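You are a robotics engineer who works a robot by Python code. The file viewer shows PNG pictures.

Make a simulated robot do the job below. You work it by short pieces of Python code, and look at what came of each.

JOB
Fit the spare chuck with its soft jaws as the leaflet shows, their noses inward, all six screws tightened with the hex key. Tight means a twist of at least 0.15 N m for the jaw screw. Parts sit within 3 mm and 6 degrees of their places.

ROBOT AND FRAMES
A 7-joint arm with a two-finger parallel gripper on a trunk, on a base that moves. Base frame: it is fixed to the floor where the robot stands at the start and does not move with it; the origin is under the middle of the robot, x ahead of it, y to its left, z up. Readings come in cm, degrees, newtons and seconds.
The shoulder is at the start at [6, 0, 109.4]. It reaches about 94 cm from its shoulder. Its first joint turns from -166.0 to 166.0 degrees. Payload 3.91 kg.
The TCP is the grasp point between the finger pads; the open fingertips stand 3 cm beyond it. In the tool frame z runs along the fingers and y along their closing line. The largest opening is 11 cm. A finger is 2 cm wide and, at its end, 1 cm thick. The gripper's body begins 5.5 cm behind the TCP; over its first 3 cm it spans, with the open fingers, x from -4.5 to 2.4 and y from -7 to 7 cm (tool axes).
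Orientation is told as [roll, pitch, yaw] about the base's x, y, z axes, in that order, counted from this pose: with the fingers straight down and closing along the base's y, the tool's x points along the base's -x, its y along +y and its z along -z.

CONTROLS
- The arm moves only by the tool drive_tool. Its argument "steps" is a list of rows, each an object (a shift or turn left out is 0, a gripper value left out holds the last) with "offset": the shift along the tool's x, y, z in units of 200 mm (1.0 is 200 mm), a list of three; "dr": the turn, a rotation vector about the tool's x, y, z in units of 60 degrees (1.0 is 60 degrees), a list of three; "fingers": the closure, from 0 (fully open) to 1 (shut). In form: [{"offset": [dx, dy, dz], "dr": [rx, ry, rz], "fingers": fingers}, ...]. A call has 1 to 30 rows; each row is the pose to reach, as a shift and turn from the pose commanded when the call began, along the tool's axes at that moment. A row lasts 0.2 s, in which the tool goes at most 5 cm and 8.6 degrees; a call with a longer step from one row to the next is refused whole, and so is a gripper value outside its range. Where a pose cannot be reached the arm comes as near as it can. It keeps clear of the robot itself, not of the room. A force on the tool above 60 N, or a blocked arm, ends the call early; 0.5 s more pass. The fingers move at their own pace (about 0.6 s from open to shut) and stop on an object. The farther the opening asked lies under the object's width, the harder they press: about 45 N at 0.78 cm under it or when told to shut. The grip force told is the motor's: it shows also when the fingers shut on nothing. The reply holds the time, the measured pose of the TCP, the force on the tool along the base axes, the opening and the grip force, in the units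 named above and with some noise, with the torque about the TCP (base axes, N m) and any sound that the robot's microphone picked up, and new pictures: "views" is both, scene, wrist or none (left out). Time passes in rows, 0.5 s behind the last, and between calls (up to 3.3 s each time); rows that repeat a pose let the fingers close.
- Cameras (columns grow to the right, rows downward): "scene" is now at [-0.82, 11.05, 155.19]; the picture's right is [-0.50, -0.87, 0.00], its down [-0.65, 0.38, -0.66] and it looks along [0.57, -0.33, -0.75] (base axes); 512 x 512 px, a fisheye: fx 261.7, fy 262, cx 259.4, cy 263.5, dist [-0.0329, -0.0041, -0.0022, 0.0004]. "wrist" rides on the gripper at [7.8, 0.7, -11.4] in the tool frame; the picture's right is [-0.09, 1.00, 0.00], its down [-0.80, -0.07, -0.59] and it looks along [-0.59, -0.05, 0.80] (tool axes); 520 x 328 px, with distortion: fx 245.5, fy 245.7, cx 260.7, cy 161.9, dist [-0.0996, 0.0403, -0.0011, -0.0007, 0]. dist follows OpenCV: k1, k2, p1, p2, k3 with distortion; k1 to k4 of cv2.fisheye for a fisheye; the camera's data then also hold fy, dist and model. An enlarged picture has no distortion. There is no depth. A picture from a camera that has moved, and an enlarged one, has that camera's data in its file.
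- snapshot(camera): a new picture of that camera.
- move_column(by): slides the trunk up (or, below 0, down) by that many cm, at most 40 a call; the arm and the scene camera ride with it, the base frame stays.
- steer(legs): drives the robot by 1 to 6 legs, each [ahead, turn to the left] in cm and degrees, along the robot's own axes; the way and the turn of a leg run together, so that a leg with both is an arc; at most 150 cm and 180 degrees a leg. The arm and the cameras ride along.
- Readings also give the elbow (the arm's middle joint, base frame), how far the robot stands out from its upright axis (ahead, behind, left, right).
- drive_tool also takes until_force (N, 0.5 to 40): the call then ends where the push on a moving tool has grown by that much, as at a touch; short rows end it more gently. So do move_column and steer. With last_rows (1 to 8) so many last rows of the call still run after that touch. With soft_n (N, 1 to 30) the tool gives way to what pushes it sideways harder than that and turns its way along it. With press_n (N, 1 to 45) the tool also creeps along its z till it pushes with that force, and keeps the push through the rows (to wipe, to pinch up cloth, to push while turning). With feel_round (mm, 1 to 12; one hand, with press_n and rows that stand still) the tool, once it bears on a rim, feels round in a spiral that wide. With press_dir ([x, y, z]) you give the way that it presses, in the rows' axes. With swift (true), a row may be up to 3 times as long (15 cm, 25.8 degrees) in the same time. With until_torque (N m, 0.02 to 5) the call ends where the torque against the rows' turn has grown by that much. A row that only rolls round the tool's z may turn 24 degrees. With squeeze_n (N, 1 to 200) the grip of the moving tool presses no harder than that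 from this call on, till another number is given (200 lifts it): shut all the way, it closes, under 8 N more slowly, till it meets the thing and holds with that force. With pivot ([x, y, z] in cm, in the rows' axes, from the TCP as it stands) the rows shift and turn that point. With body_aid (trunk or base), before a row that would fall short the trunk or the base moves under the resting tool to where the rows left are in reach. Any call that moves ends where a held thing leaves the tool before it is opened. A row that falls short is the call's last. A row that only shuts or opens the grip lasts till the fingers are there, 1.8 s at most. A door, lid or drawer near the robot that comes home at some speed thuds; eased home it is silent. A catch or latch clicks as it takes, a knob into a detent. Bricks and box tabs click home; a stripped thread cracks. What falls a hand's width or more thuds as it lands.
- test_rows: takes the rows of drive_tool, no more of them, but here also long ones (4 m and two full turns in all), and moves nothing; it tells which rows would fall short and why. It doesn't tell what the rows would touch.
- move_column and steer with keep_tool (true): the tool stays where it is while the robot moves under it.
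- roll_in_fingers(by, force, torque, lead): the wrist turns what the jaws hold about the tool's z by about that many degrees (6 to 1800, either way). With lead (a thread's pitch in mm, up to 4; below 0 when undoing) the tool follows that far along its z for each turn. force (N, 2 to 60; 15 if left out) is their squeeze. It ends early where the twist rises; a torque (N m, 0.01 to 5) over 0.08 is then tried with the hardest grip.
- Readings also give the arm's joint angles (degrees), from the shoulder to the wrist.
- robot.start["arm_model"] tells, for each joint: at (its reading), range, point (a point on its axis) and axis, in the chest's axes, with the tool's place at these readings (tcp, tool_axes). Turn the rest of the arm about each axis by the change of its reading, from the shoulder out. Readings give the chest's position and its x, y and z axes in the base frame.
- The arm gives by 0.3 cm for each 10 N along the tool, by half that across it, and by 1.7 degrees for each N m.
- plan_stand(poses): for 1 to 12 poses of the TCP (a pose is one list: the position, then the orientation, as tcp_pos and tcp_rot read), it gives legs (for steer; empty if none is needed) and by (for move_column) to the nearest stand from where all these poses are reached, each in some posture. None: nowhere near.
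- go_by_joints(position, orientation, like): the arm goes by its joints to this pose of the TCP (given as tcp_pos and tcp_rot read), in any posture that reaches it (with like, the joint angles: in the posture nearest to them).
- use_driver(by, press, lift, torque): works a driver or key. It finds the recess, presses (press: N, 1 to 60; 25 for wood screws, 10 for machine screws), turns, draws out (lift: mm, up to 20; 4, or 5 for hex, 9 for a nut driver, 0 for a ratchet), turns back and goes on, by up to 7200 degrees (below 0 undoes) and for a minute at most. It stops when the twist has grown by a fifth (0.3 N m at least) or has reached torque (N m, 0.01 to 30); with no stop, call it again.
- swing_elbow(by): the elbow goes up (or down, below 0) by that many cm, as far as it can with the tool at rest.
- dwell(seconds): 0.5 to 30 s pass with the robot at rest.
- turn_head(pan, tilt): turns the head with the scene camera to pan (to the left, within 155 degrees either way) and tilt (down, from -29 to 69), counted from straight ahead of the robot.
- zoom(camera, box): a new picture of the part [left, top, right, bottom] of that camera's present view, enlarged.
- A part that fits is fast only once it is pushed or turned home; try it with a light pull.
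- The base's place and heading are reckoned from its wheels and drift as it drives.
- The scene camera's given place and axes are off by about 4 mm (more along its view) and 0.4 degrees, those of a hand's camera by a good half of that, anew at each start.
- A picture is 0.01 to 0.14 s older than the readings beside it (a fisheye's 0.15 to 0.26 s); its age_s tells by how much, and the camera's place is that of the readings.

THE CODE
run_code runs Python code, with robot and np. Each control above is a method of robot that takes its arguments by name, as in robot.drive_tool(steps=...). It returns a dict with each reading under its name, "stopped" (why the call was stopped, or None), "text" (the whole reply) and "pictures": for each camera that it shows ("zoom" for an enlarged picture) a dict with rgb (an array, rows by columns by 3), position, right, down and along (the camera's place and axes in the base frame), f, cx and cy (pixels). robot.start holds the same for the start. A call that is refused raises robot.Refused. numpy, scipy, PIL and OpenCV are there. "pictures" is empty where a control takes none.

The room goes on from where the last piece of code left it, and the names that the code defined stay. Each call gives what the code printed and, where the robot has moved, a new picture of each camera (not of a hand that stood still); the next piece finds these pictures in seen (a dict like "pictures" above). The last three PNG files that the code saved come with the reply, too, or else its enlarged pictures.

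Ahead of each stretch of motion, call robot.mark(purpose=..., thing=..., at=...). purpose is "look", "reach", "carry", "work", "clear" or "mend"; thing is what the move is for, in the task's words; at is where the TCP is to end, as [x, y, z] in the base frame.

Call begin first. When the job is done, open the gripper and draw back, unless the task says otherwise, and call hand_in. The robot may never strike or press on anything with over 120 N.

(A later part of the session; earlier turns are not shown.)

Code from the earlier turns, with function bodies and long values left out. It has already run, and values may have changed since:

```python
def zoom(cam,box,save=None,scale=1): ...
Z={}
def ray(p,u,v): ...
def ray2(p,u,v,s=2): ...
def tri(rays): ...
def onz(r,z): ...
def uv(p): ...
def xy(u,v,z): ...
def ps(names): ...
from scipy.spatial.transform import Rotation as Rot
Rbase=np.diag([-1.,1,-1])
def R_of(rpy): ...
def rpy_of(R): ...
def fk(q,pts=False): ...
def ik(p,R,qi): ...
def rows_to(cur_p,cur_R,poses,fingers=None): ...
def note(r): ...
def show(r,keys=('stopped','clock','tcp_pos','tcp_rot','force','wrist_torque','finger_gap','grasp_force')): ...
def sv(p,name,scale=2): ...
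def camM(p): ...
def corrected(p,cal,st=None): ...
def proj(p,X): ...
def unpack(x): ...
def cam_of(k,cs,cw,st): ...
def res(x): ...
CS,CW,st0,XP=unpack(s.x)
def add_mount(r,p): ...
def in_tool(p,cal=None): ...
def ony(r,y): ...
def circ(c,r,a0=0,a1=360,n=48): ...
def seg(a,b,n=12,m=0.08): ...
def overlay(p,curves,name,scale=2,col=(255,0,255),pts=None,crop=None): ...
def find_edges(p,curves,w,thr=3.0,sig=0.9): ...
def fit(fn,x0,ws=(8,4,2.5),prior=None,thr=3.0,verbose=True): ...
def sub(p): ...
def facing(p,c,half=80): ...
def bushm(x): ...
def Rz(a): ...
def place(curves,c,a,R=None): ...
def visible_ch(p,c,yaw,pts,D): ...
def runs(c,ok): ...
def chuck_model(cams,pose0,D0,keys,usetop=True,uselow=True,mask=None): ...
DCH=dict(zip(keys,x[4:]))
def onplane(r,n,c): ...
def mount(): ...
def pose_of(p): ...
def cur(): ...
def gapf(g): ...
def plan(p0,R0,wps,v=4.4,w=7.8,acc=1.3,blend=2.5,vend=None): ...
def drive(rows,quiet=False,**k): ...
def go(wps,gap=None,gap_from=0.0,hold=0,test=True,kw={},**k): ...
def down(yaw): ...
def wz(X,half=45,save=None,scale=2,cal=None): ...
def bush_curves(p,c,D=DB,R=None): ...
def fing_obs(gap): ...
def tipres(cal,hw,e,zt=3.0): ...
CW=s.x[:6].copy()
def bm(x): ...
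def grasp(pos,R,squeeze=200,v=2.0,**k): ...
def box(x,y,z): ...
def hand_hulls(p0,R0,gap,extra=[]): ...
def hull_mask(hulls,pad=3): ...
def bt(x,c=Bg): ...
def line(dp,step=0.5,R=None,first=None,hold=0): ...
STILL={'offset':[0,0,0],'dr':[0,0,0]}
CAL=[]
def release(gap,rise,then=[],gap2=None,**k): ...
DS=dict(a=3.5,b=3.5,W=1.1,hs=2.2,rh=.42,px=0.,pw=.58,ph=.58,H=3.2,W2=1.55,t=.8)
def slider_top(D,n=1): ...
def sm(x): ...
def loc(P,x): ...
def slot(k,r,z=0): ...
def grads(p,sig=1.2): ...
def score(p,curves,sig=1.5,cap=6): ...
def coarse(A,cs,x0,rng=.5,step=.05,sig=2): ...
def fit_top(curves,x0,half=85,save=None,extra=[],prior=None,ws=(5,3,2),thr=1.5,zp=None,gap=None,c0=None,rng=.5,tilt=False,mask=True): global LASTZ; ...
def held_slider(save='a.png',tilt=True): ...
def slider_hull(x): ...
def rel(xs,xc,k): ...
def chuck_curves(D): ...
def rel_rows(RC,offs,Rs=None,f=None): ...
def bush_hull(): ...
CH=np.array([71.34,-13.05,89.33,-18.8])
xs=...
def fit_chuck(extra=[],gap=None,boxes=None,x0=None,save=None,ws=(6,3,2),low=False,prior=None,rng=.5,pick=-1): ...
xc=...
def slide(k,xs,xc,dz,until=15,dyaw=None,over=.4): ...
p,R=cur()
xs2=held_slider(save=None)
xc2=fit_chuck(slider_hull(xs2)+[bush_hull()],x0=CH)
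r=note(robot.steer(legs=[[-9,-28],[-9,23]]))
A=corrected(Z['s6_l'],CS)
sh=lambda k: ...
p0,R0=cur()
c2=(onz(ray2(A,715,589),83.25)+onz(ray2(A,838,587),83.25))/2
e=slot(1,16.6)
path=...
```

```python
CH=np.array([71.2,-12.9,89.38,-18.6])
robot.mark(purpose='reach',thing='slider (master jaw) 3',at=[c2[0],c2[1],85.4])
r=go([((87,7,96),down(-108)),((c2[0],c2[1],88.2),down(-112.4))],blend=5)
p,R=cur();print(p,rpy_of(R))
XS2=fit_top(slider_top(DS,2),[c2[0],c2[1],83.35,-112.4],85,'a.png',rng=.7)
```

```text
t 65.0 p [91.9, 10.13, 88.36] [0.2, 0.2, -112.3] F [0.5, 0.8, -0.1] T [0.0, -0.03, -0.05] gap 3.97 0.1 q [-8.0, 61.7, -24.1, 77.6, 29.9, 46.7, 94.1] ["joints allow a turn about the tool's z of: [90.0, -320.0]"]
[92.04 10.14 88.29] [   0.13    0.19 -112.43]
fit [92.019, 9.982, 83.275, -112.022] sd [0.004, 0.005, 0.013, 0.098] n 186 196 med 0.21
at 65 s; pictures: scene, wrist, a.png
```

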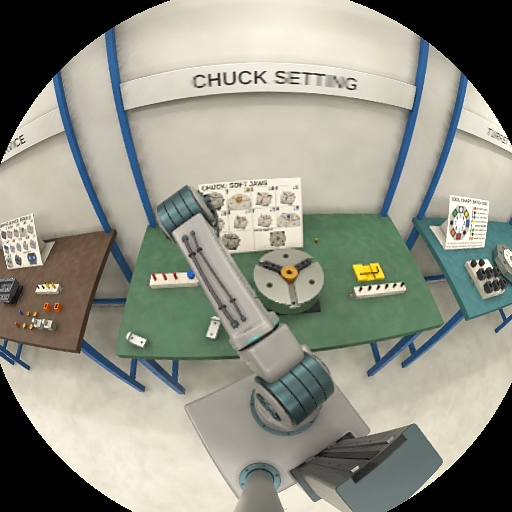

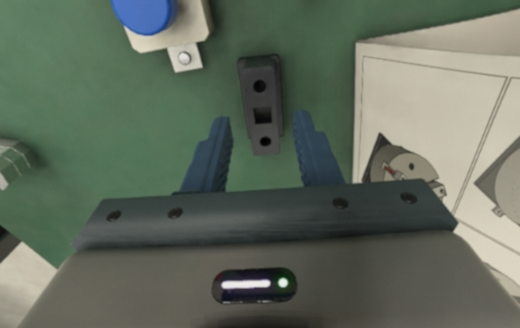

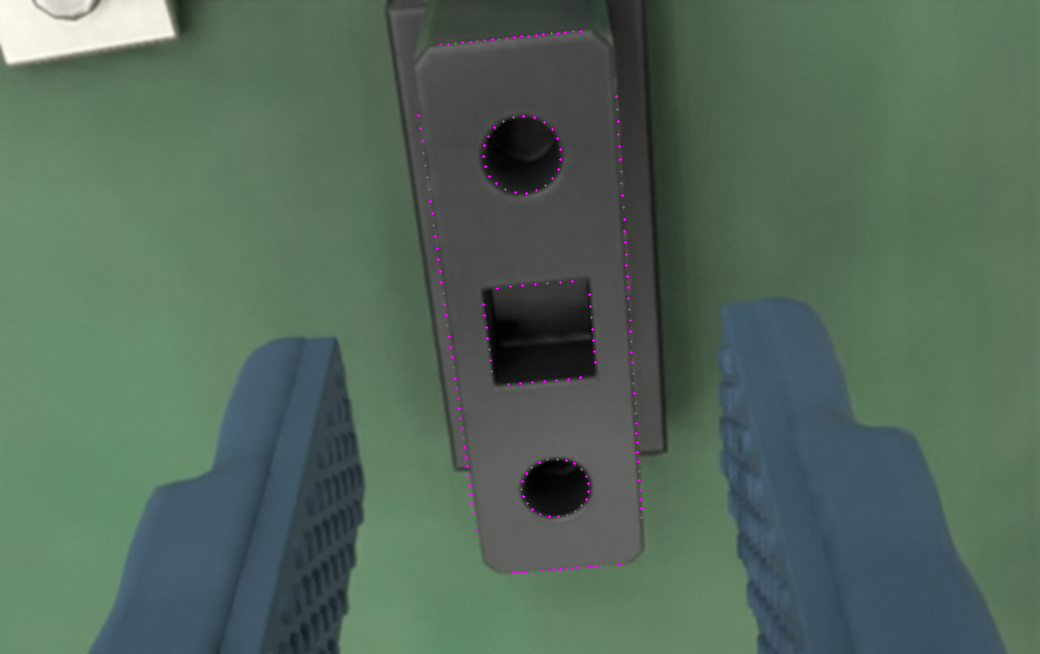

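```python
Z['s7_chuck']=zoom('scene',[246,232,331,317])
r=grasp((XS2[0],XS2[1],XS2[2]+2.05),down(XS2[3]))
p,R=cur();print(p,rpy_of(R));xs=held_slider(save=None,tilt=False)
if 1.9<r['finger_gap']<2.3:
    a=CH[3]-180;e=slot(1,16.8);e[2]=92.9
    robot.mark(purpose='carry',thing='slider (master jaw) 3',at=e.tolist())
    r=go([((XS2[0]-2,XS2[1]+.5,95),down(-120)),((63,3,97),down(-180)),(e+[0,0.3,3.3],down(a)),(e,down(a))],blend=3)
    p,R=cur();print(p,rpy_of(R))
    xs=held_slider(save=None,tilt=False)
    xc=fit_chuck(slider_hull(xs),boxes=([60,0,190,82],[310,0,440,82],[150,0,280,82],[240,0,370,82]),low=True,save='a.png',pick=2,rng=.6)
    rel(xs,xc,1)
```

```text
t 66.7 p [91.88, 9.82, 85.33] [0.0, -0.2, -112.0] F [0.9, 0.4, -0.3] T [-0.01, 0.05, 0.03] gap 2.2 45.0 q [-7.4, 65.0, -23.3, 76.4, 30.5, 44.8, 93.5] ['mean force: [0.28, 0.03, 0.04]', "joints allow a turn about the tool's z of: [90.0, -320.0]"]
[91.89  9.91 85.35] [  -0.03   -0.18 -112.09]
fit [91.893, 9.968, 83.361, -111.998] sd [0.003, 0.005, 0.011, 0.071] n 158 159 med 0.17
in tool [ 0.06 -0.02  1.98] 0.09
t 70.8 p [55.41, -7.74, 92.78] [-0.2, -0.2, 161.5] F [0.2, -0.2, -4.5] T [0.0, 0.0, 0.01] gap 2.21 44.8 q [10.4, 32.5, -34.2, 143.5, 63.6, 19.9, 103.1] ["joints allow a turn about the tool's z of: [80.0, -360.0]"]
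[55.35 -7.66 92.81] [ -0.38  -0.42 161.49]
fit [55.384, -7.634, 90.812, 161.621] sd [0.005, 0.004, 0.011, 0.091] n 153 156 med 0.24
in tool [ 0.04 -0.02  2.  ] 0.14
fit [71.17, -12.745, 89.374, -18.625] sd [0.003, 0.006, 0.013, 0.032] n 159 159 med 0.43
in slot frame [16.59  0.2   1.44] yaw 0.25
at 71 s; pictures: scene, wrist, a.png
```

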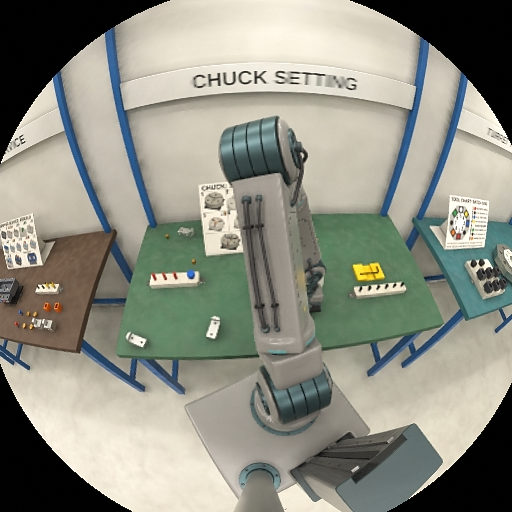

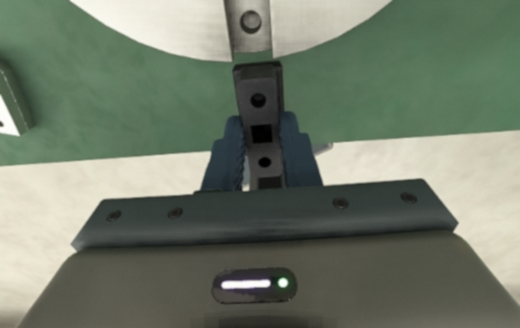

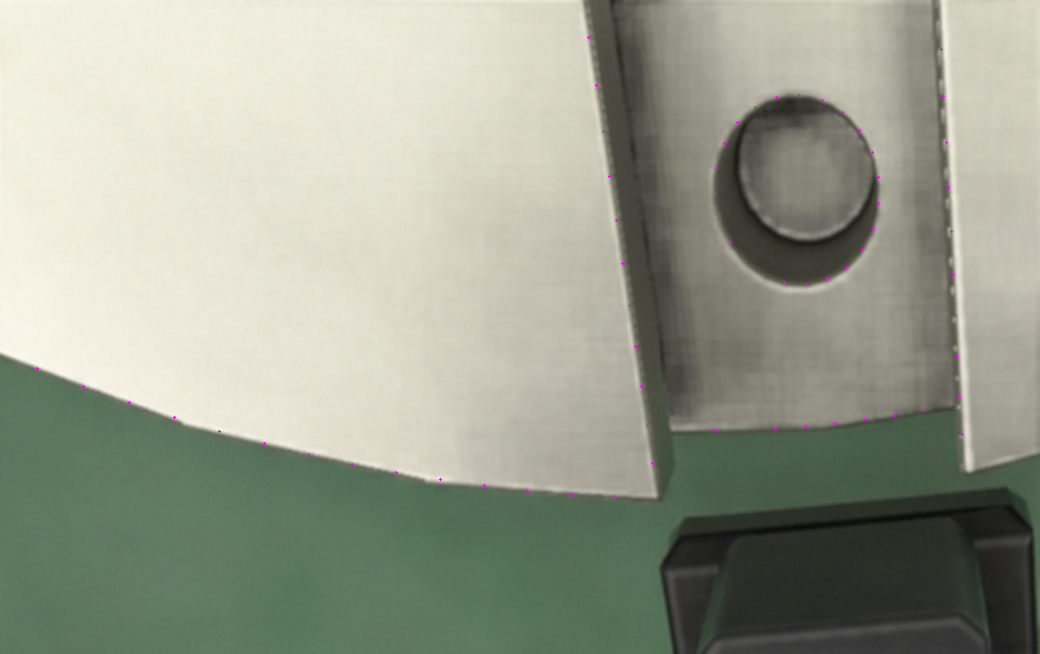

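```python
robot.mark(purpose='work',thing='slider (master jaw) 3',at=slot(1,6.4,3.45).tolist())
r=slide(1,xs,xc,-0.03,over=.3)
xs2=held_slider(save=None)
xc2=fit_chuck(slider_hull(xs2)+[bush_hull()],x0=CH);rel(xs2,xc2,1)
p,R=cur();wz(p+R@np.array([3,0,3]),110,'a.png');
```

```text
t 75.8 p [65.14, -10.81, 92.85] [-0.1, -0.1, 161.1] F [-5.9, 1.6, -2.9] T [-0.02, 0.04, -0.09] gap 2.21 45.0 q [3.3, 41.7, -40.4, 125.8, 54.3, 32.3, 120.5] ["joints allow a turn about the tool's z of: [60.0, -360.0]"]
moved in 10.33 of 10.21 side -0.26 z 0.15 [ -0.33  -0.18 161.06] F slot [ 6.1   0.37 -2.9 ]
fit [65.266, -10.692, 90.939, 161.387, 0.092, -0.049] sd [0.013, 0.006, 0.03, 0.081, 0.691, 0.241] n 171 174 med 0.22
in tool [ 0.04 -0.02  2.02] 0.33
fit [71.253, -12.721, 89.479, -18.579] sd [0.005, 0.004, 0.005, 0.031] n 237 241 med 0.25
in slot frame [ 6.32 -0.02  1.46] yaw -0.03
at 76 s; pictures: scene, wrist, a.png
```

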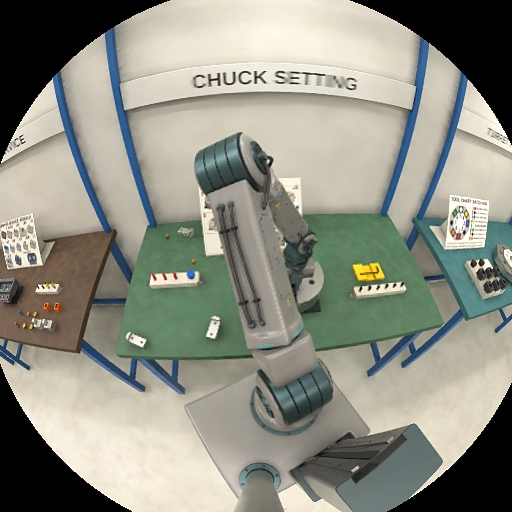

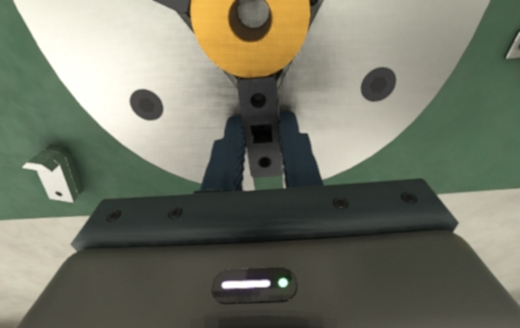

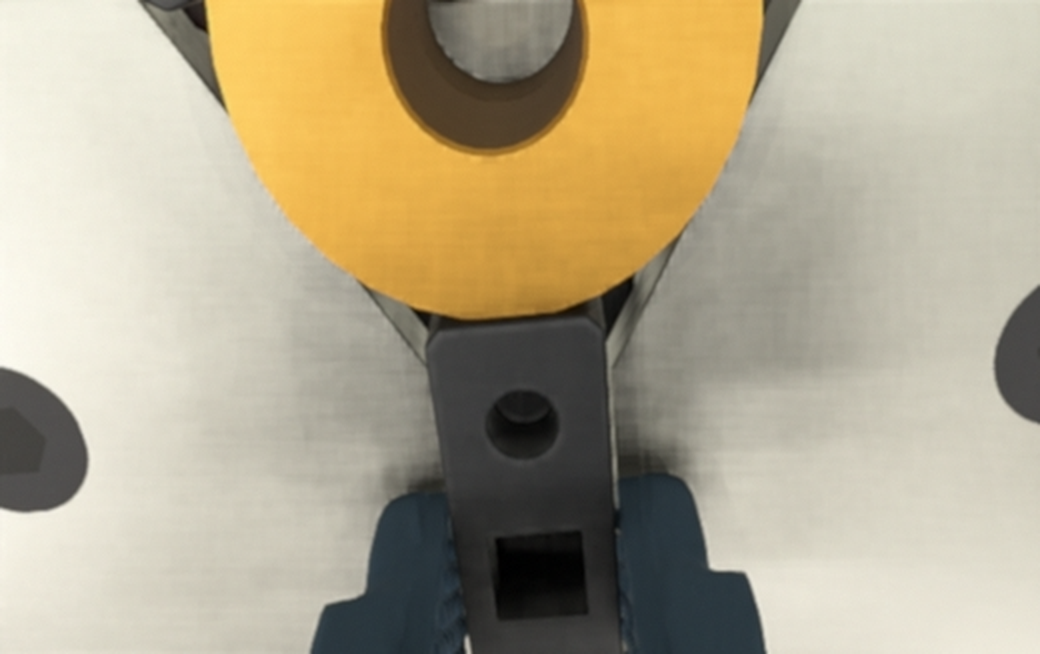

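```python
CH=np.array([71.22,-12.78,89.42,-18.6])
off=np.array([0.1,-0.05,0])
P3=XP['p3']+off
robot.mark(purpose='reach',thing='red stop pin 1',at=[P3[0],P3[1],87.4])
Rt=down(-130)
r=release(4.0,5,[((P3[0]-5,P3[1]-7,96),down(-138)),(P3+[0,0,4.7]-Rt@np.array([-.35,0,0]),Rt)],gap2=2.8,blend=4)
p,R=cur();print(p,rpy_of(R))
Z['pin1']=wz(P3-[0,0,1.2],60,'a.png')
Z['s8_chuck']=zoom('scene',[246,232,331,317],'b.png',2)
```

```text
t 80.3 p [91.81, 25.76, 89.91] [-0.1, -0.1, -129.8] F [0.5, -1.0, 0.4] T [-0.02, -0.01, 0.0] gap 2.8 0.0 q [-23.9, 63.9, -29.0, 71.6, 33.2, 52.8, 125.4] ["joints allow a turn about the tool's z of: [60.0, -350.0]"]
[91.75 25.76 90.03] [  -0.18   -0.14 -129.67]
at 80 s; pictures: scene, wrist, a.png, b.png
```

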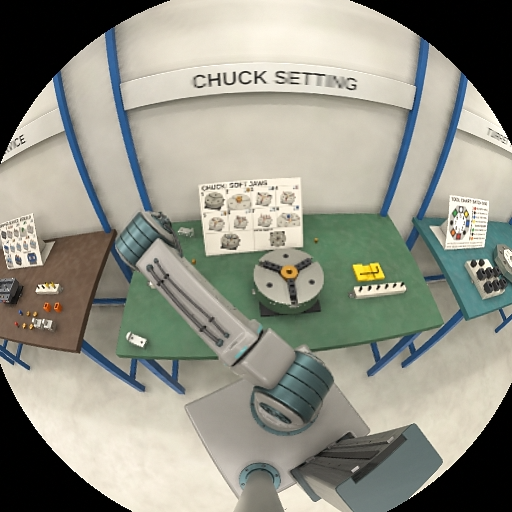

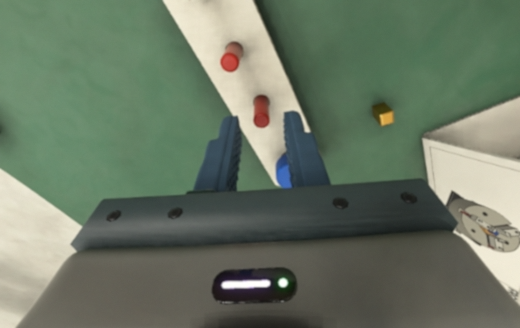

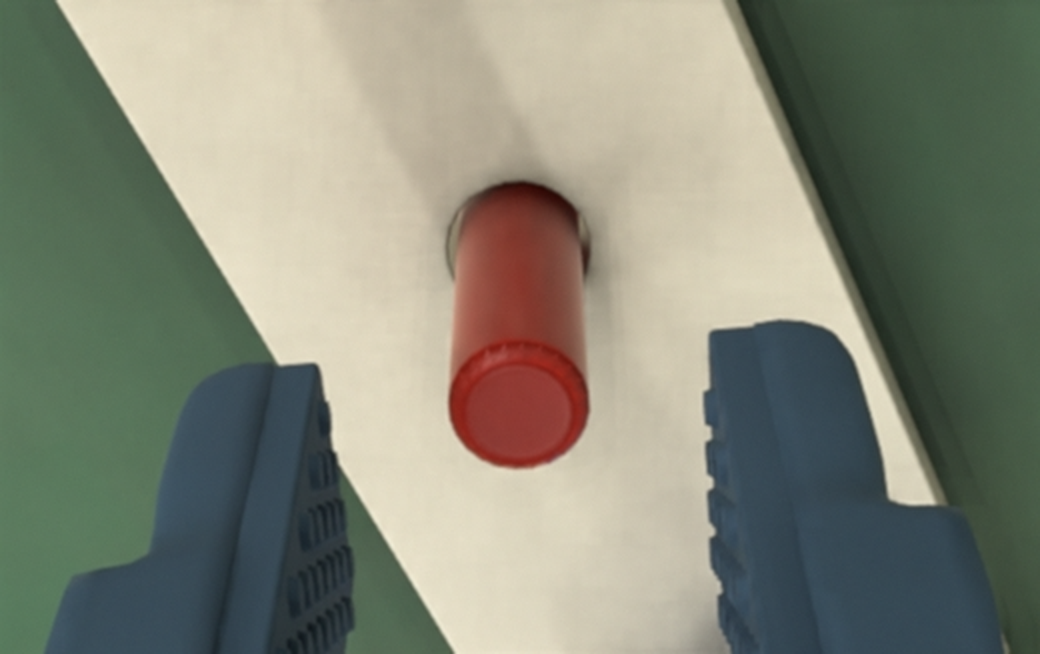

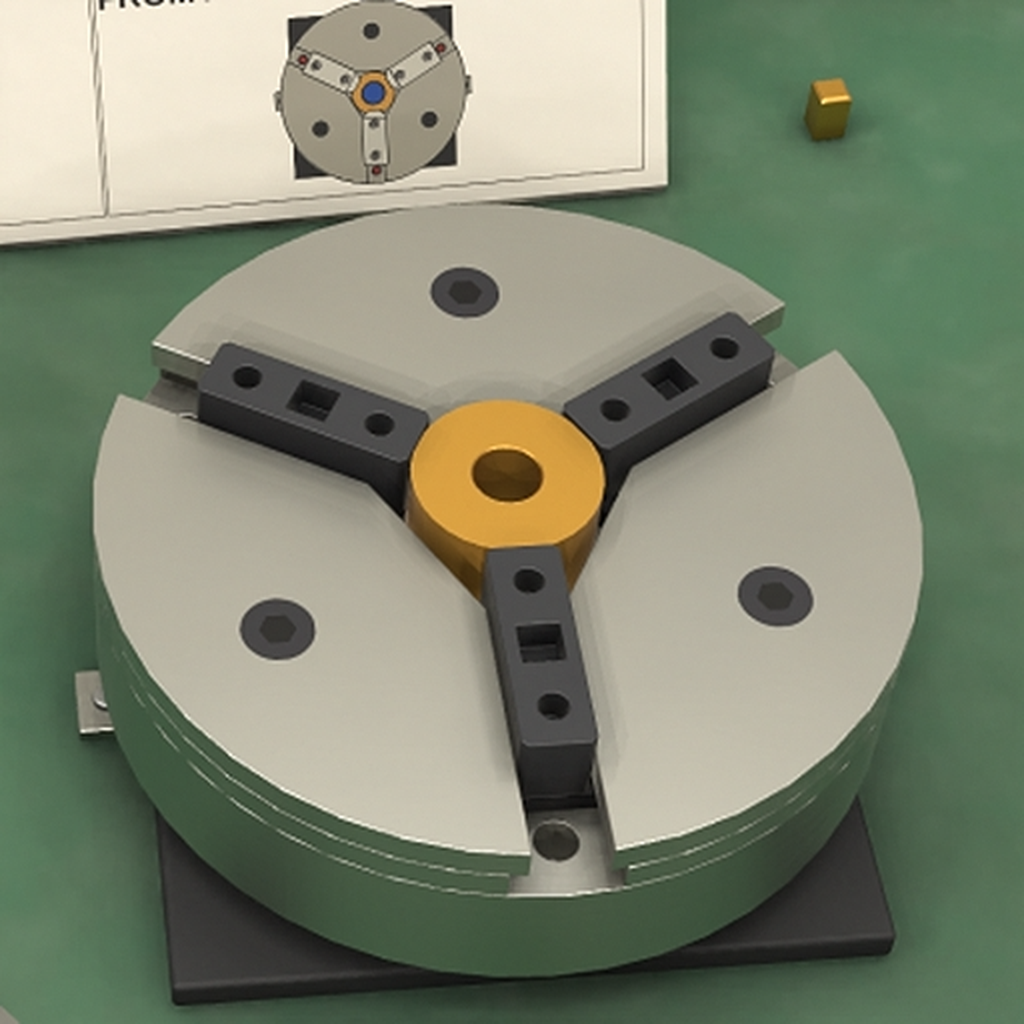

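```python
def silh(p,c,ax,r,t0,t1,n=14):
    "silhouette lines of a cylinder: point c, unit axis ax, from t0 to t1"
    d=p['position']-c;d=d-ax*(d@ax);L=np.linalg.norm(d);d/=L;s=np.cross(ax,d);k=r/L
    return [seg(c+ax*t0+r*(k*d+sg*np.sqrt(1-k*k)*s),c+ax*t1+r*(k*d+sg*np.sqrt(1-k*k)*s),n,0) for sg in(-1,1)]
def axis_R(tx,ty): return Rot.from_rotvec(np.radians([tx,ty,0])).as_matrix()
def pin_curves(p,c,tx,ty,r=.6,r1=.46,ch=.12,t0=.3,t1=2.8,L=None):
    c=np.array(c);Rm=axis_R(tx,ty);a0,a1=facing(p,c,85)
    k=[circ((0,0,0),r1,n=30),circ((0,0,-ch),r,a0+180,a1+180,24)]
    if L: k.append(circ((0,0,-L+ch),r,a0+15,a1-15,16))
    return place(k,c,0,Rm)+silh(p,c,-Rm[:,2],r,t0,t1)
A=corrected(Z['pin1'],CW);c=onz(ray2(A,518,409),85.43);print(c)
def pm(x): return [(A,pin_curves(A,[x[0],x[1],85.43],0,0,x[2],x[3])+[circ((x[0],x[1],x[4]),x[5],*facing(A,c,100))])]
x=fit(pm,[c[0],c[1],.6,.46,82.0,.7],ws=(6,3,2),thr=1.5);overlay(*pm(x)[0],'a.png');XPIN=np.array([x[0],x[1],85.43])
# hole bottom from two mouth views
vs=[]
for i,k,j in ((1,0,1),(4,2,2)):
    pass
for zs,p_,R_,mk_,x_,st_ in CAL: print(len(zs),p_,rpy_of(R_),x_)
```

```text
[91.44 25.53 85.43]
fit [91.411, 25.506, 0.59, 0.439, 82.03, 0.724] sd [0.003, 0.003, 0.003, 0.003, 0.02, 0.006] n 122 130 med 0.21
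3 [ 71.34 -13.08  92.82] [ -0.03   0.09 -19.09] [ 71.33 -13.16  89.43 -18.92]
4 [83.9  -2.01 92.64] [ 0.1  -0.02 40.77] [ 71.38 -13.03  89.61 -18.59]
4 [83.4  -2.34 92.73] [-0.04 -0.74 41.58] [ 71.25 -13.08  89.46 -18.62]
3 [81.02 -4.31 92.73] [-0.05  0.06 41.4 ] [ 71.26 -12.89  89.3  -18.77]
3 [76.32 -8.67 92.8 ] [-0.15 -0.08 41.64] [ 71.41 -13.02  89.29 -18.74]
4 [ 74.64 -29.6   93.12] [ -0.33   0.06 -78.84] [ 71.07 -13.1   89.52 -18.92]
3 [ 72.41 -19.29  92.99] [ -0.18  -0.12 -78.89] [ 71.1  -13.1   89.44 -18.85]
2 [ 52.43 -19.94  99.63] [ -0.31  -0.12 -83.24] [ 71.17 -12.83  89.37 -18.3 ]
4 [55.35 -7.66 92.81] [ -0.38  -0.42 161.49] [ 71.17 -12.74  89.37 -18.62]
3 [ 65.22 -10.71  92.96] [ -0.33  -0.18 161.06] [ 71.25 -12.72  89.48 -18.58]
at 80 s; pictures: a.png
```

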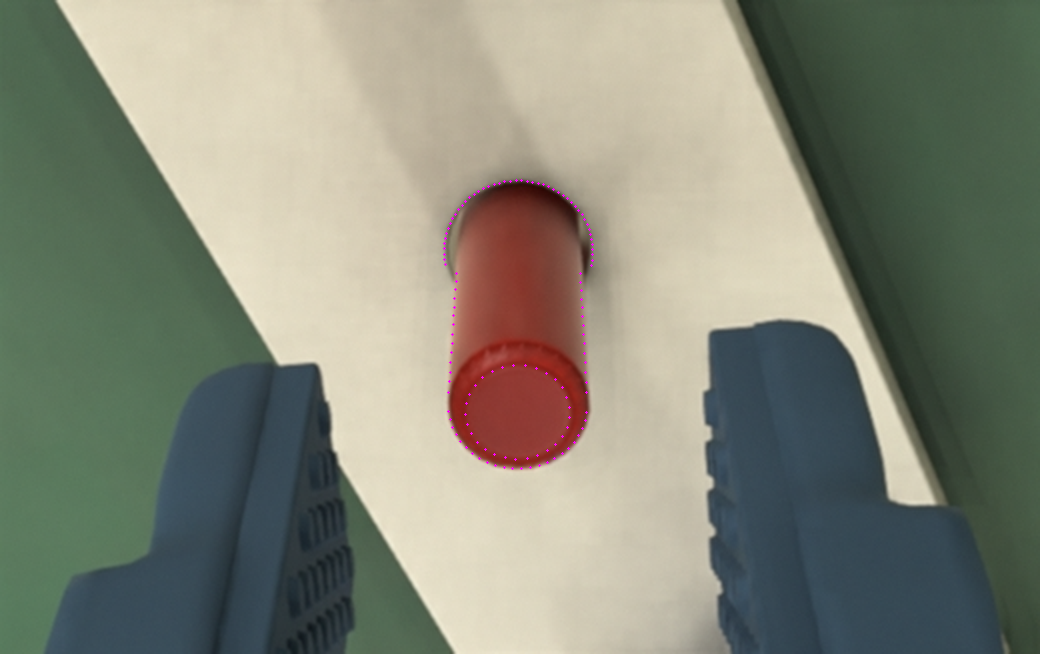

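```python
zs,p_,R_,mk_,x_,st_=CAL[1];A=corrected(zs[2],CW);hc=x_[:3]+Rz(x_[3]+60)@np.array([DCH['rp'],0,-DCH['d']])
for dep in (1.2,1.5,1.8,2,2.5,3):
    print(dep,[(Rz(-x_[3]-60)@(onz(ray2(A,*q),hc[2]-dep)-hc))[:2] for q in [(48,172),(187,166),(122,246)]])
Rt=down(-130)
r=grasp(XPIN+[0,0,2.05]-Rt@np.array([-.35,0,0]),Rt)
p,R=cur();PG=(p,R);print(p,rpy_of(R))
Z['pin1g']=wz(XPIN-[0,0,1.2],60,'a.png')
```

```text
1.2 [array([-0.09, -0.6 ]), array([-0.02,  0.58]), array([ 0.52, -0.04])]
1.5 [array([-0.07, -0.62]), array([0.01, 0.58]), array([ 0.56, -0.05])]
1.8 [array([-0.04, -0.64]), array([0.04, 0.58]), array([ 0.6 , -0.06])]
2 [array([-0.02, -0.66]), array([0.06, 0.58]), array([ 0.62, -0.07])]
2.5 [array([ 0.02, -0.69]), array([0.1 , 0.58]), array([ 0.68, -0.09])]
3 [array([ 0.07, -0.73]), array([0.15, 0.57]), array([ 0.74, -0.11])]
t 82.0 p [91.57, 25.91, 87.22] [0.5, 0.0, -130.3] F [0.6, -0.6, 0.6] T [-0.04, -0.04, -0.02] gap 1.05 45.1 q [-24.0, 66.3, -28.4, 71.6, 34.0, 50.0, 125.7] ['mean force: [-0.41, 0.13, 0.41]', "joints allow a turn about the tool's z of: [60.0, -350.0]"]
[91.51 25.94 87.29] [   0.38   -0.15 -130.26]
at 82 s; pictures: scene, wrist, a.png
```

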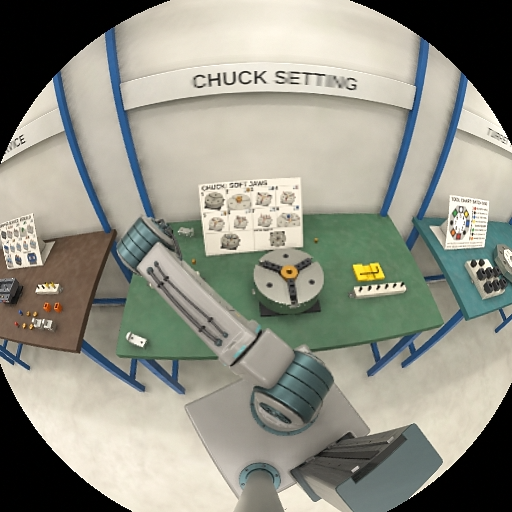

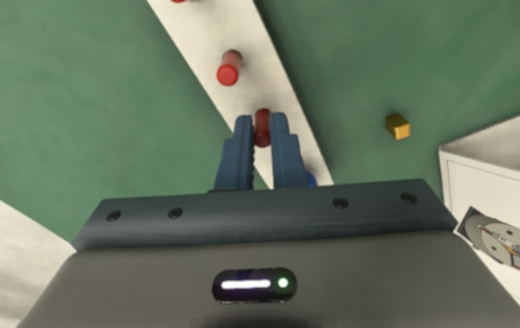

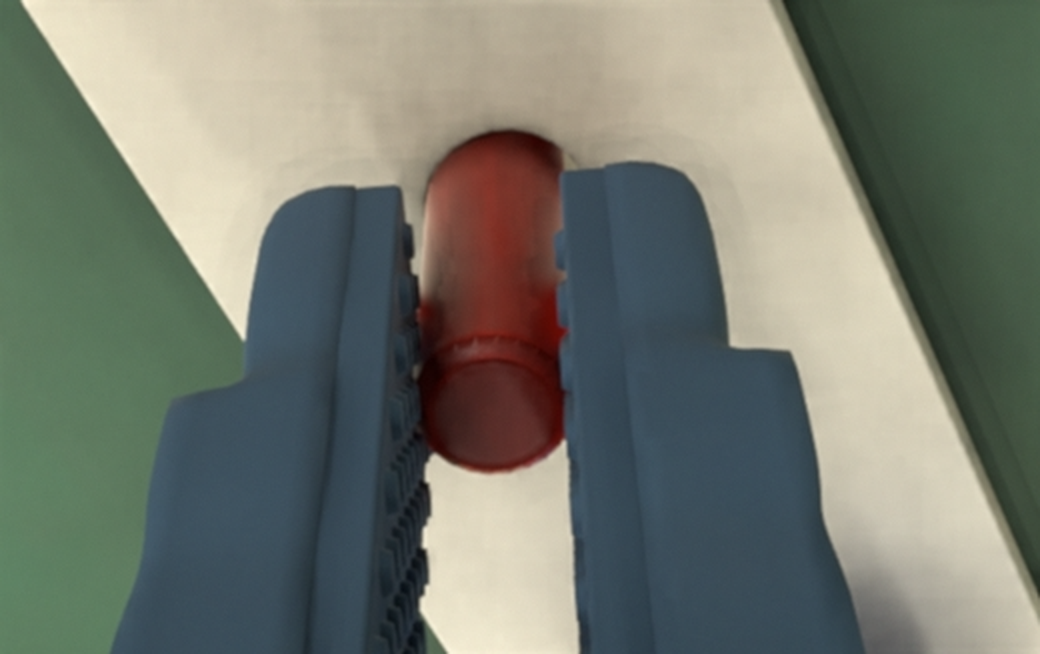

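```python
def held_pin(R_prior=None,L=None,save='a.png',z0=1.9,x0=-.35):
    p,R=cur();c=p+R@np.array([x0,0,z0]);z=wz(p+R@np.array([x0,0,4]),45);A=corrected(z,CW)
    mk=hull_mask([h@R.T+p for sg in(-1,1) for h in [box((-1.0,1.0),(sg*.53,sg*1.6),(-3,3.03))]],pad=1)
    def cv_(x):
        cc=p+R@np.array([x[0],x[1],x[2]]);rv=R@np.array([x[3],x[4],0])+np.degrees(Rot.from_matrix(R@Rbase@Rz(0)).as_rotvec())*0
        ax=Rot.from_rotvec(R@np.radians([x[3],x[4],0])).apply(R[:,2]);tx,ty=np.degrees([ax[1],-ax[0]])
        return pin_curves(A,cc,tx,ty,.595,.445,.15,1.2,x[5]-.3,x[5]),cc,ax
    xi=np.array([x0,-.02,z0,0,0,L or 5.2]);sel=[(i,a,b) for i,k in enumerate(cv_(xi)[0]) for a,b in runs(k,mk(A,k))]
    fn=lambda x:(lambda al:[(A,[al[i][a:b] for i,a,b in sel])])(cv_(x)[0])
    x=fit(fn,xi,ws=(14,7,3,2),thr=1.2,prior=[.3,.1,.05,2,1.0 if L is None else 3,1 if L is None else .01])
    if save: overlay(*fn(x)[0],save)
    _,cc,ax=cv_(x);return x,cc,ax,cc+ax*x[5]
Rt=down(CH[3]+60-180);h=slot(0,DCH['rp']);e=h-Rt@np.array([-.35,0,0]);e[2]=97.4
robot.mark(purpose='carry',thing='red stop pin 1',at=[e[0],e[1],92.7])
r=go([(p+[0,0,5],down(-130)),(p+[-2,-6,10],down(-132)),(e+[1,3,1],Rt),(e,Rt)],blend=2.5)
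p,R=cur();print(p,rpy_of(R))
xp,ptop,pax,pbot=held_pin()
def parts_hulls(): return [bush_hull()]+[h for k in range(3) for h in slider_hull(sh(k))]
pin_h=lambda:np.r_[circ(ptop,.7),circ(pbot,.7)]
xc=fit_chuck(parts_hulls()+[pin_h()],boxes=([60,40,260,200],[260,40,460,200],[200,50,320,130]),low=True,save='b.png')
hole=xc[:3]+Rz(xc[3]+60)@np.array([DCH['rp'],0,-DCH['d']]);print(pbot,hole,pax)
```

```text
t 85.0 p [79.61, -5.6, 97.36] [0.1, 0.3, -138.4] F [0.8, -0.4, -0.8] T [0.0, -0.02, -0.01] gap 1.05 45.5 q [-0.2, 42.9, -32.7, 103.4, 32.8, 43.3, 95.6] ["joints allow a turn about the tool's z of: [100.0, -340.0]"]
[79.67 -5.58 97.41] [  -0.01    0.23 -138.52]
fit [-0.33, -0.035, 1.749, -0.745, 1.712, 5.135] sd [0.029, 0.004, 0.045, 0.067, 0.371, 0.072] n 66 71 med 0.17
fit [71.082, -12.919, 89.426, -18.657] sd [0.005, 0.005, 0.014, 0.034] n 250 250 med 0.33
[79.58 -5.7  90.53] [79.14 -5.83 87.2 ] [ 0.03  0.01 -1.  ]
at 85 s; pictures: scene, wrist, a.png, b.png
```

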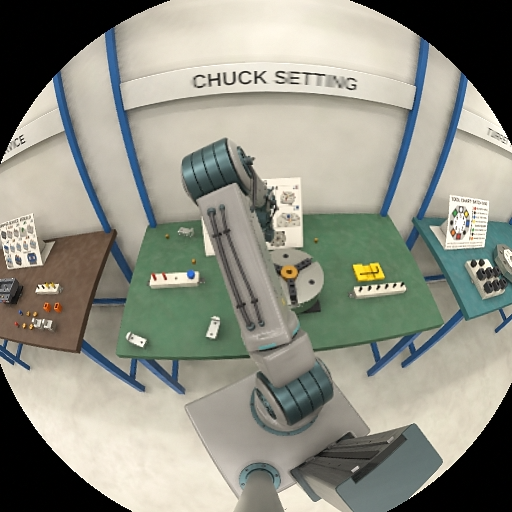

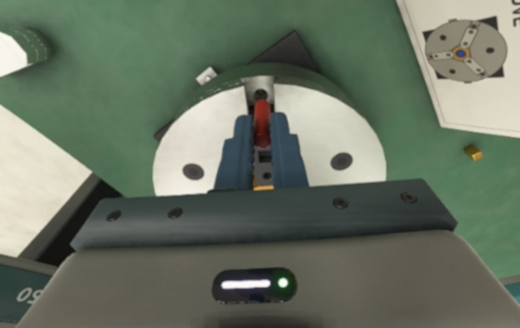

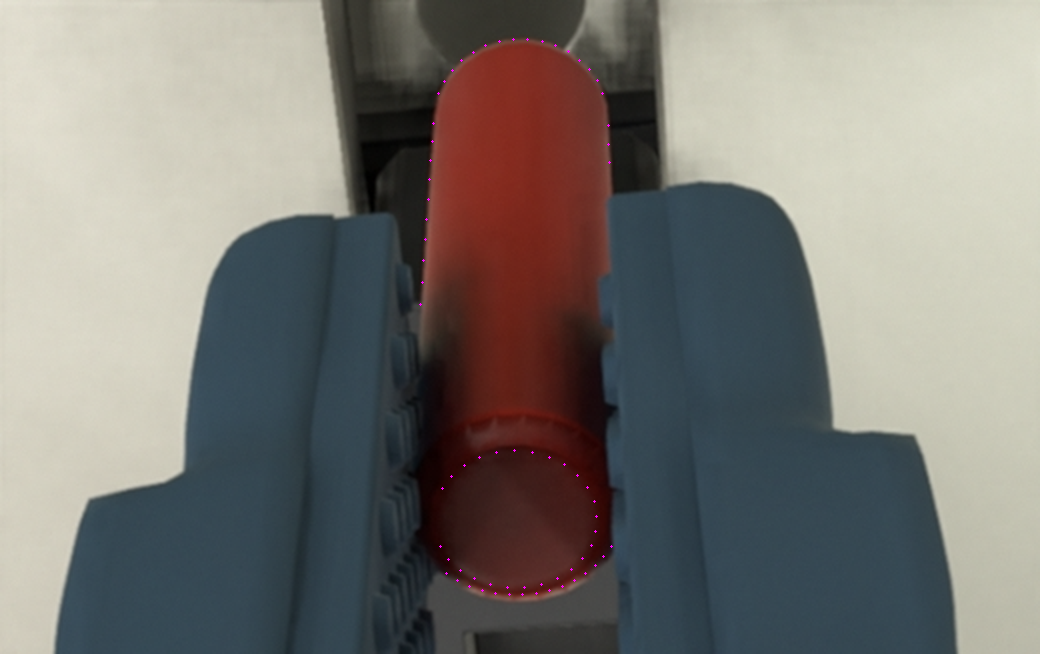

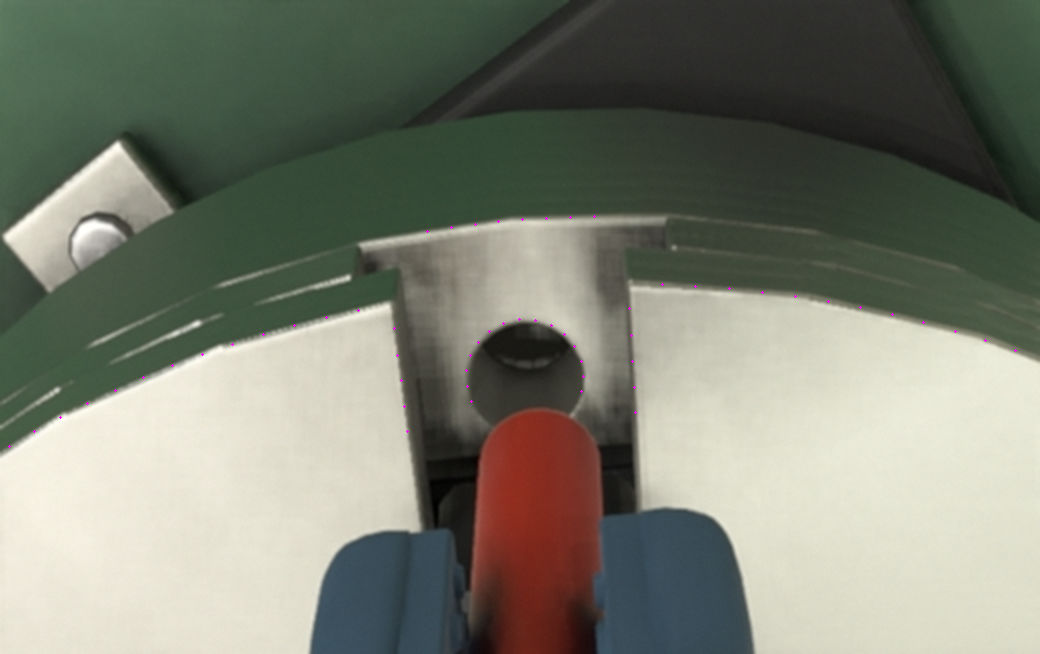

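```python
def insert(dxy,depth,until=6,first_dz=-.4,step=.48,R=None,**k):
    p0,R0=cur();d=np.array([dxy[0],dxy[1],0.])
    r=drive(line(d+[0,0,-depth],step,first=d+[0,0,first_dz],R=R),until_force=until,**k)
    p,R=cur();print('went',p-p0,'at',p,rpy_of(R));return r
r=insert((-.39,-.08),5.4)
p,R=cur();wz(p+R@np.array([0,0,4]),60,'a.png');
```

```text
t 87.3 p [79.18, -5.75, 94.14] [0.1, 0.3, -138.4] F [-0.5, 0.3, 1.6] T [-0.01, 0.04, -0.02] gap 1.05 45.1 q [1.5, 45.8, -30.4, 104.1, 35.1, 39.5, 93.4] ["joints allow a turn about the tool's z of: [100.0, -340.0]", "stopped in row 9: the force on the tool changed by as much as was asked; the commanded pose now lies on the row's line, as far along as the tool got"]
went [-0.4  -0.13 -3.36] at [79.27 -5.71 94.05] [   0.1     0.27 -138.65]
at 87 s; pictures: scene, wrist, a.png
```

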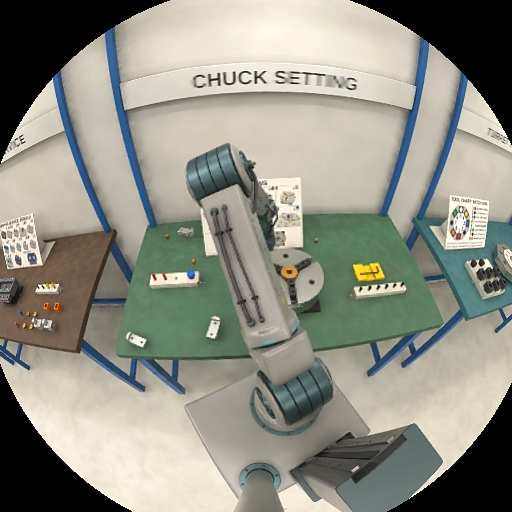

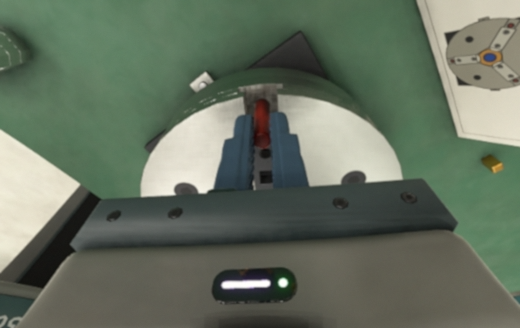

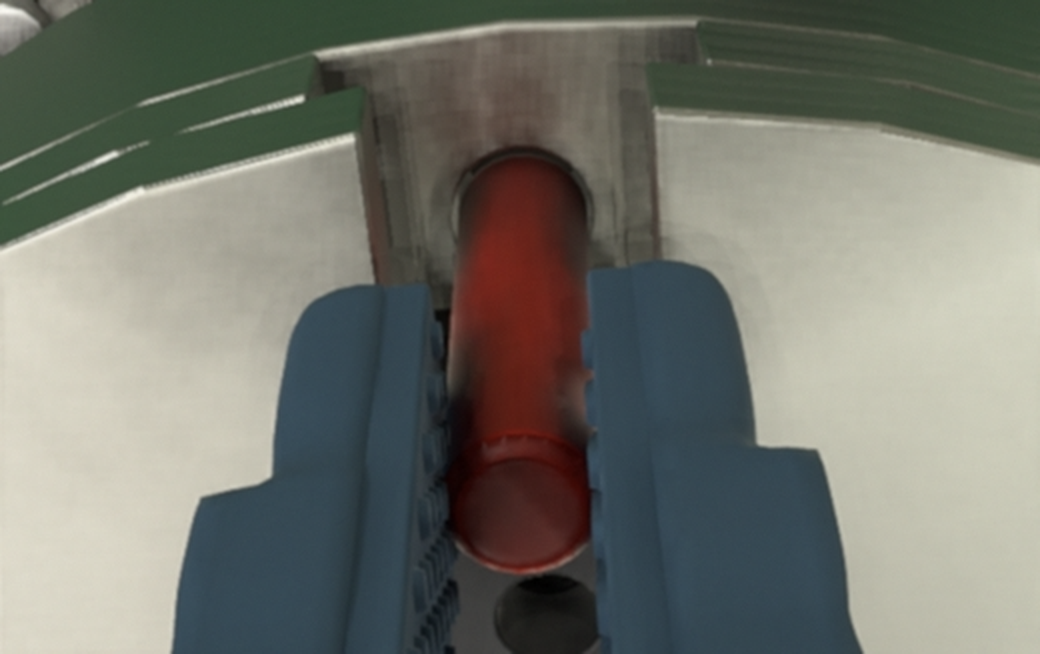

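```python
robot.mark(purpose='work',thing='red stop pin 1',at=[79.25,-5.7,92.5])
p0,R0=cur()
r=drive([STILL]*8,press_n=14)
p,R=cur();print(p-p0,p,rpy_of(R));wz(p+R@np.array([0,0,4]),60,'a.png');
```

```text
t 89.2 p [79.18, -5.75, 94.13] [0.2, 0.3, -138.4] F [0.7, 0.5, 14.6] T [0.01, 0.16, 0.0] gap 1.05 45.1 q [1.5, 46.0, -30.4, 103.9, 35.1, 39.6, 93.5] ['mean force: [-0.65, 0.71, 12.19]', "joints allow a turn about the tool's z of: [100.0, -340.0]"]
[ 0.    0.   -0.01] [79.27 -5.71 94.04] [   0.12    0.21 -138.66]
at 89 s; pictures: scene, wrist, a.png
```

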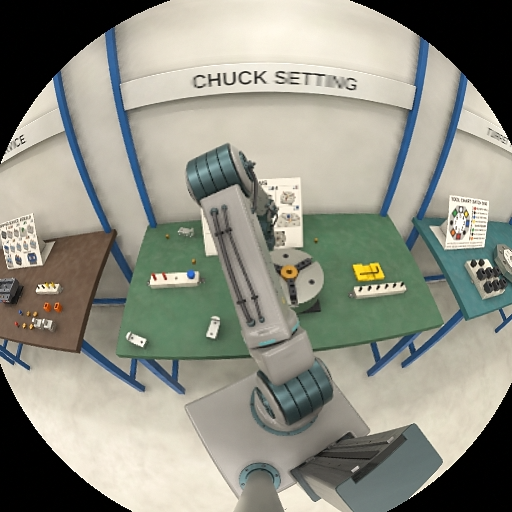

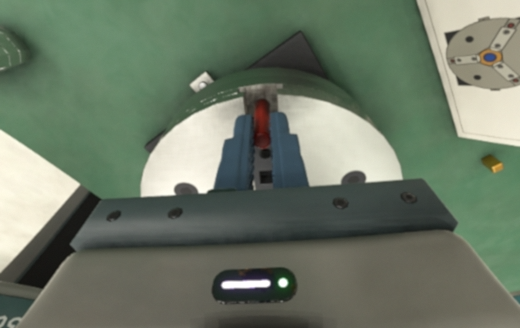

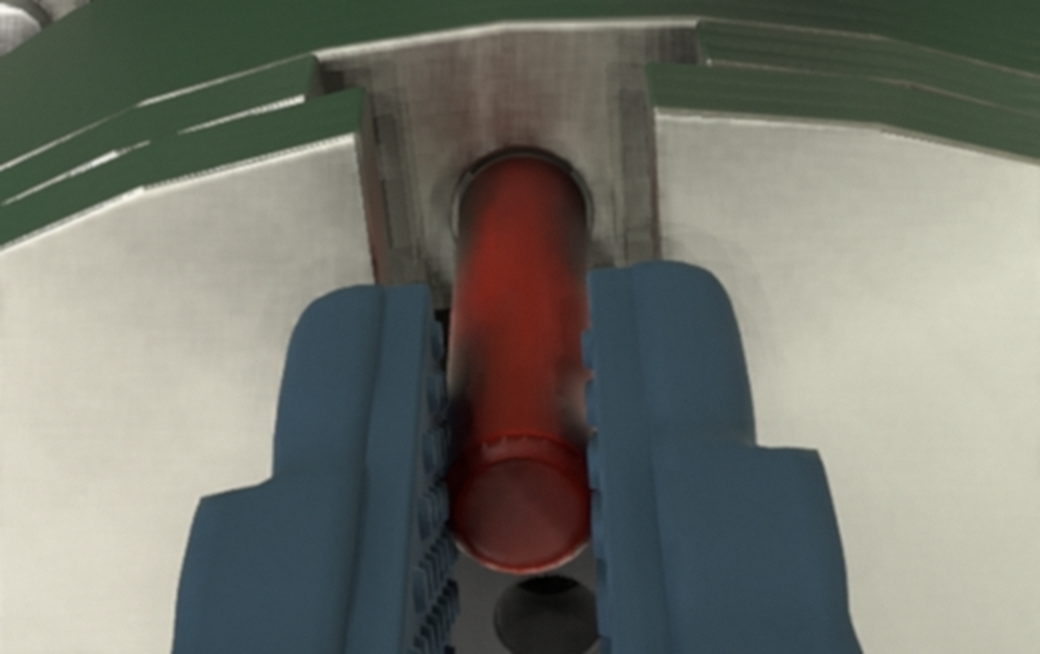

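```python
import os;print(sorted(os.listdir('.'))[-40:])
p,R=cur()
xp,ptop,pax,pbot=held_pin(save=None)
xc=fit_chuck(parts_hulls()+[pin_h()],boxes=([60,40,260,200],[260,40,460,200],[200,50,320,130]),low=True,x0=xc,rng=.2)
hole=xc[:3]+Rz(xc[3]+60)@np.array([DCH['rp'],0,-DCH['d']]);print('tip',R.T@(pbot-p),'hole',R.T@(hole-p))
z=wz(p+R@np.array([-2.0,0,3]),44,'a.png');A=corrected(z,CW)
cs=slider_top(DS,2)
xs=fit_top([cs[4]]+cs[6:],[*(xc[:3]+Rz(xc[3]+60)@np.array([6.4,0,1.45])),xc[3]+60],zp=z,mask=False,rng=.3,prior=[1,1,.01,.01],save='b.png')
print('slider r',Rz(-xc[3]-60)@(xs[:3]-xc[:3]),'end in tool',R.T@(xs[:3]+Rz(xs[3])@np.array([3.5,0,0])-p))
zoom('scene',[246,232,331,317],'c.png',2);
```

```text
['.link', '.mark', '.new', '.shown', 'a.png', 'b.png', 'c.png', 'now.json', 'pics', 'printed.txt']
fit [-0.118, -0.02, 1.366, -0.638, 0.165, 5.497] sd [0.041, 0.005, 0.067, 0.119, 0.466, 0.125] n 68 71 med 0.45
fit [71.037, -12.934, 89.309, -18.751] sd [0.006, 0.007, 0.021, 0.042] n 140 140 med 0.31
tip [-0.1   0.04  6.86] hole [-0.25 -0.01  6.96]
fit [75.926, -8.704, 90.757, 41.249] sd [0.008, 0.007, 0.011, 0.01] n 33 52 med 0.46
slider r [ 6.46 -0.04  1.45] end in tool [-1.    0.04  3.28]
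at 89 s; pictures: a.png, b.png, c.png
```

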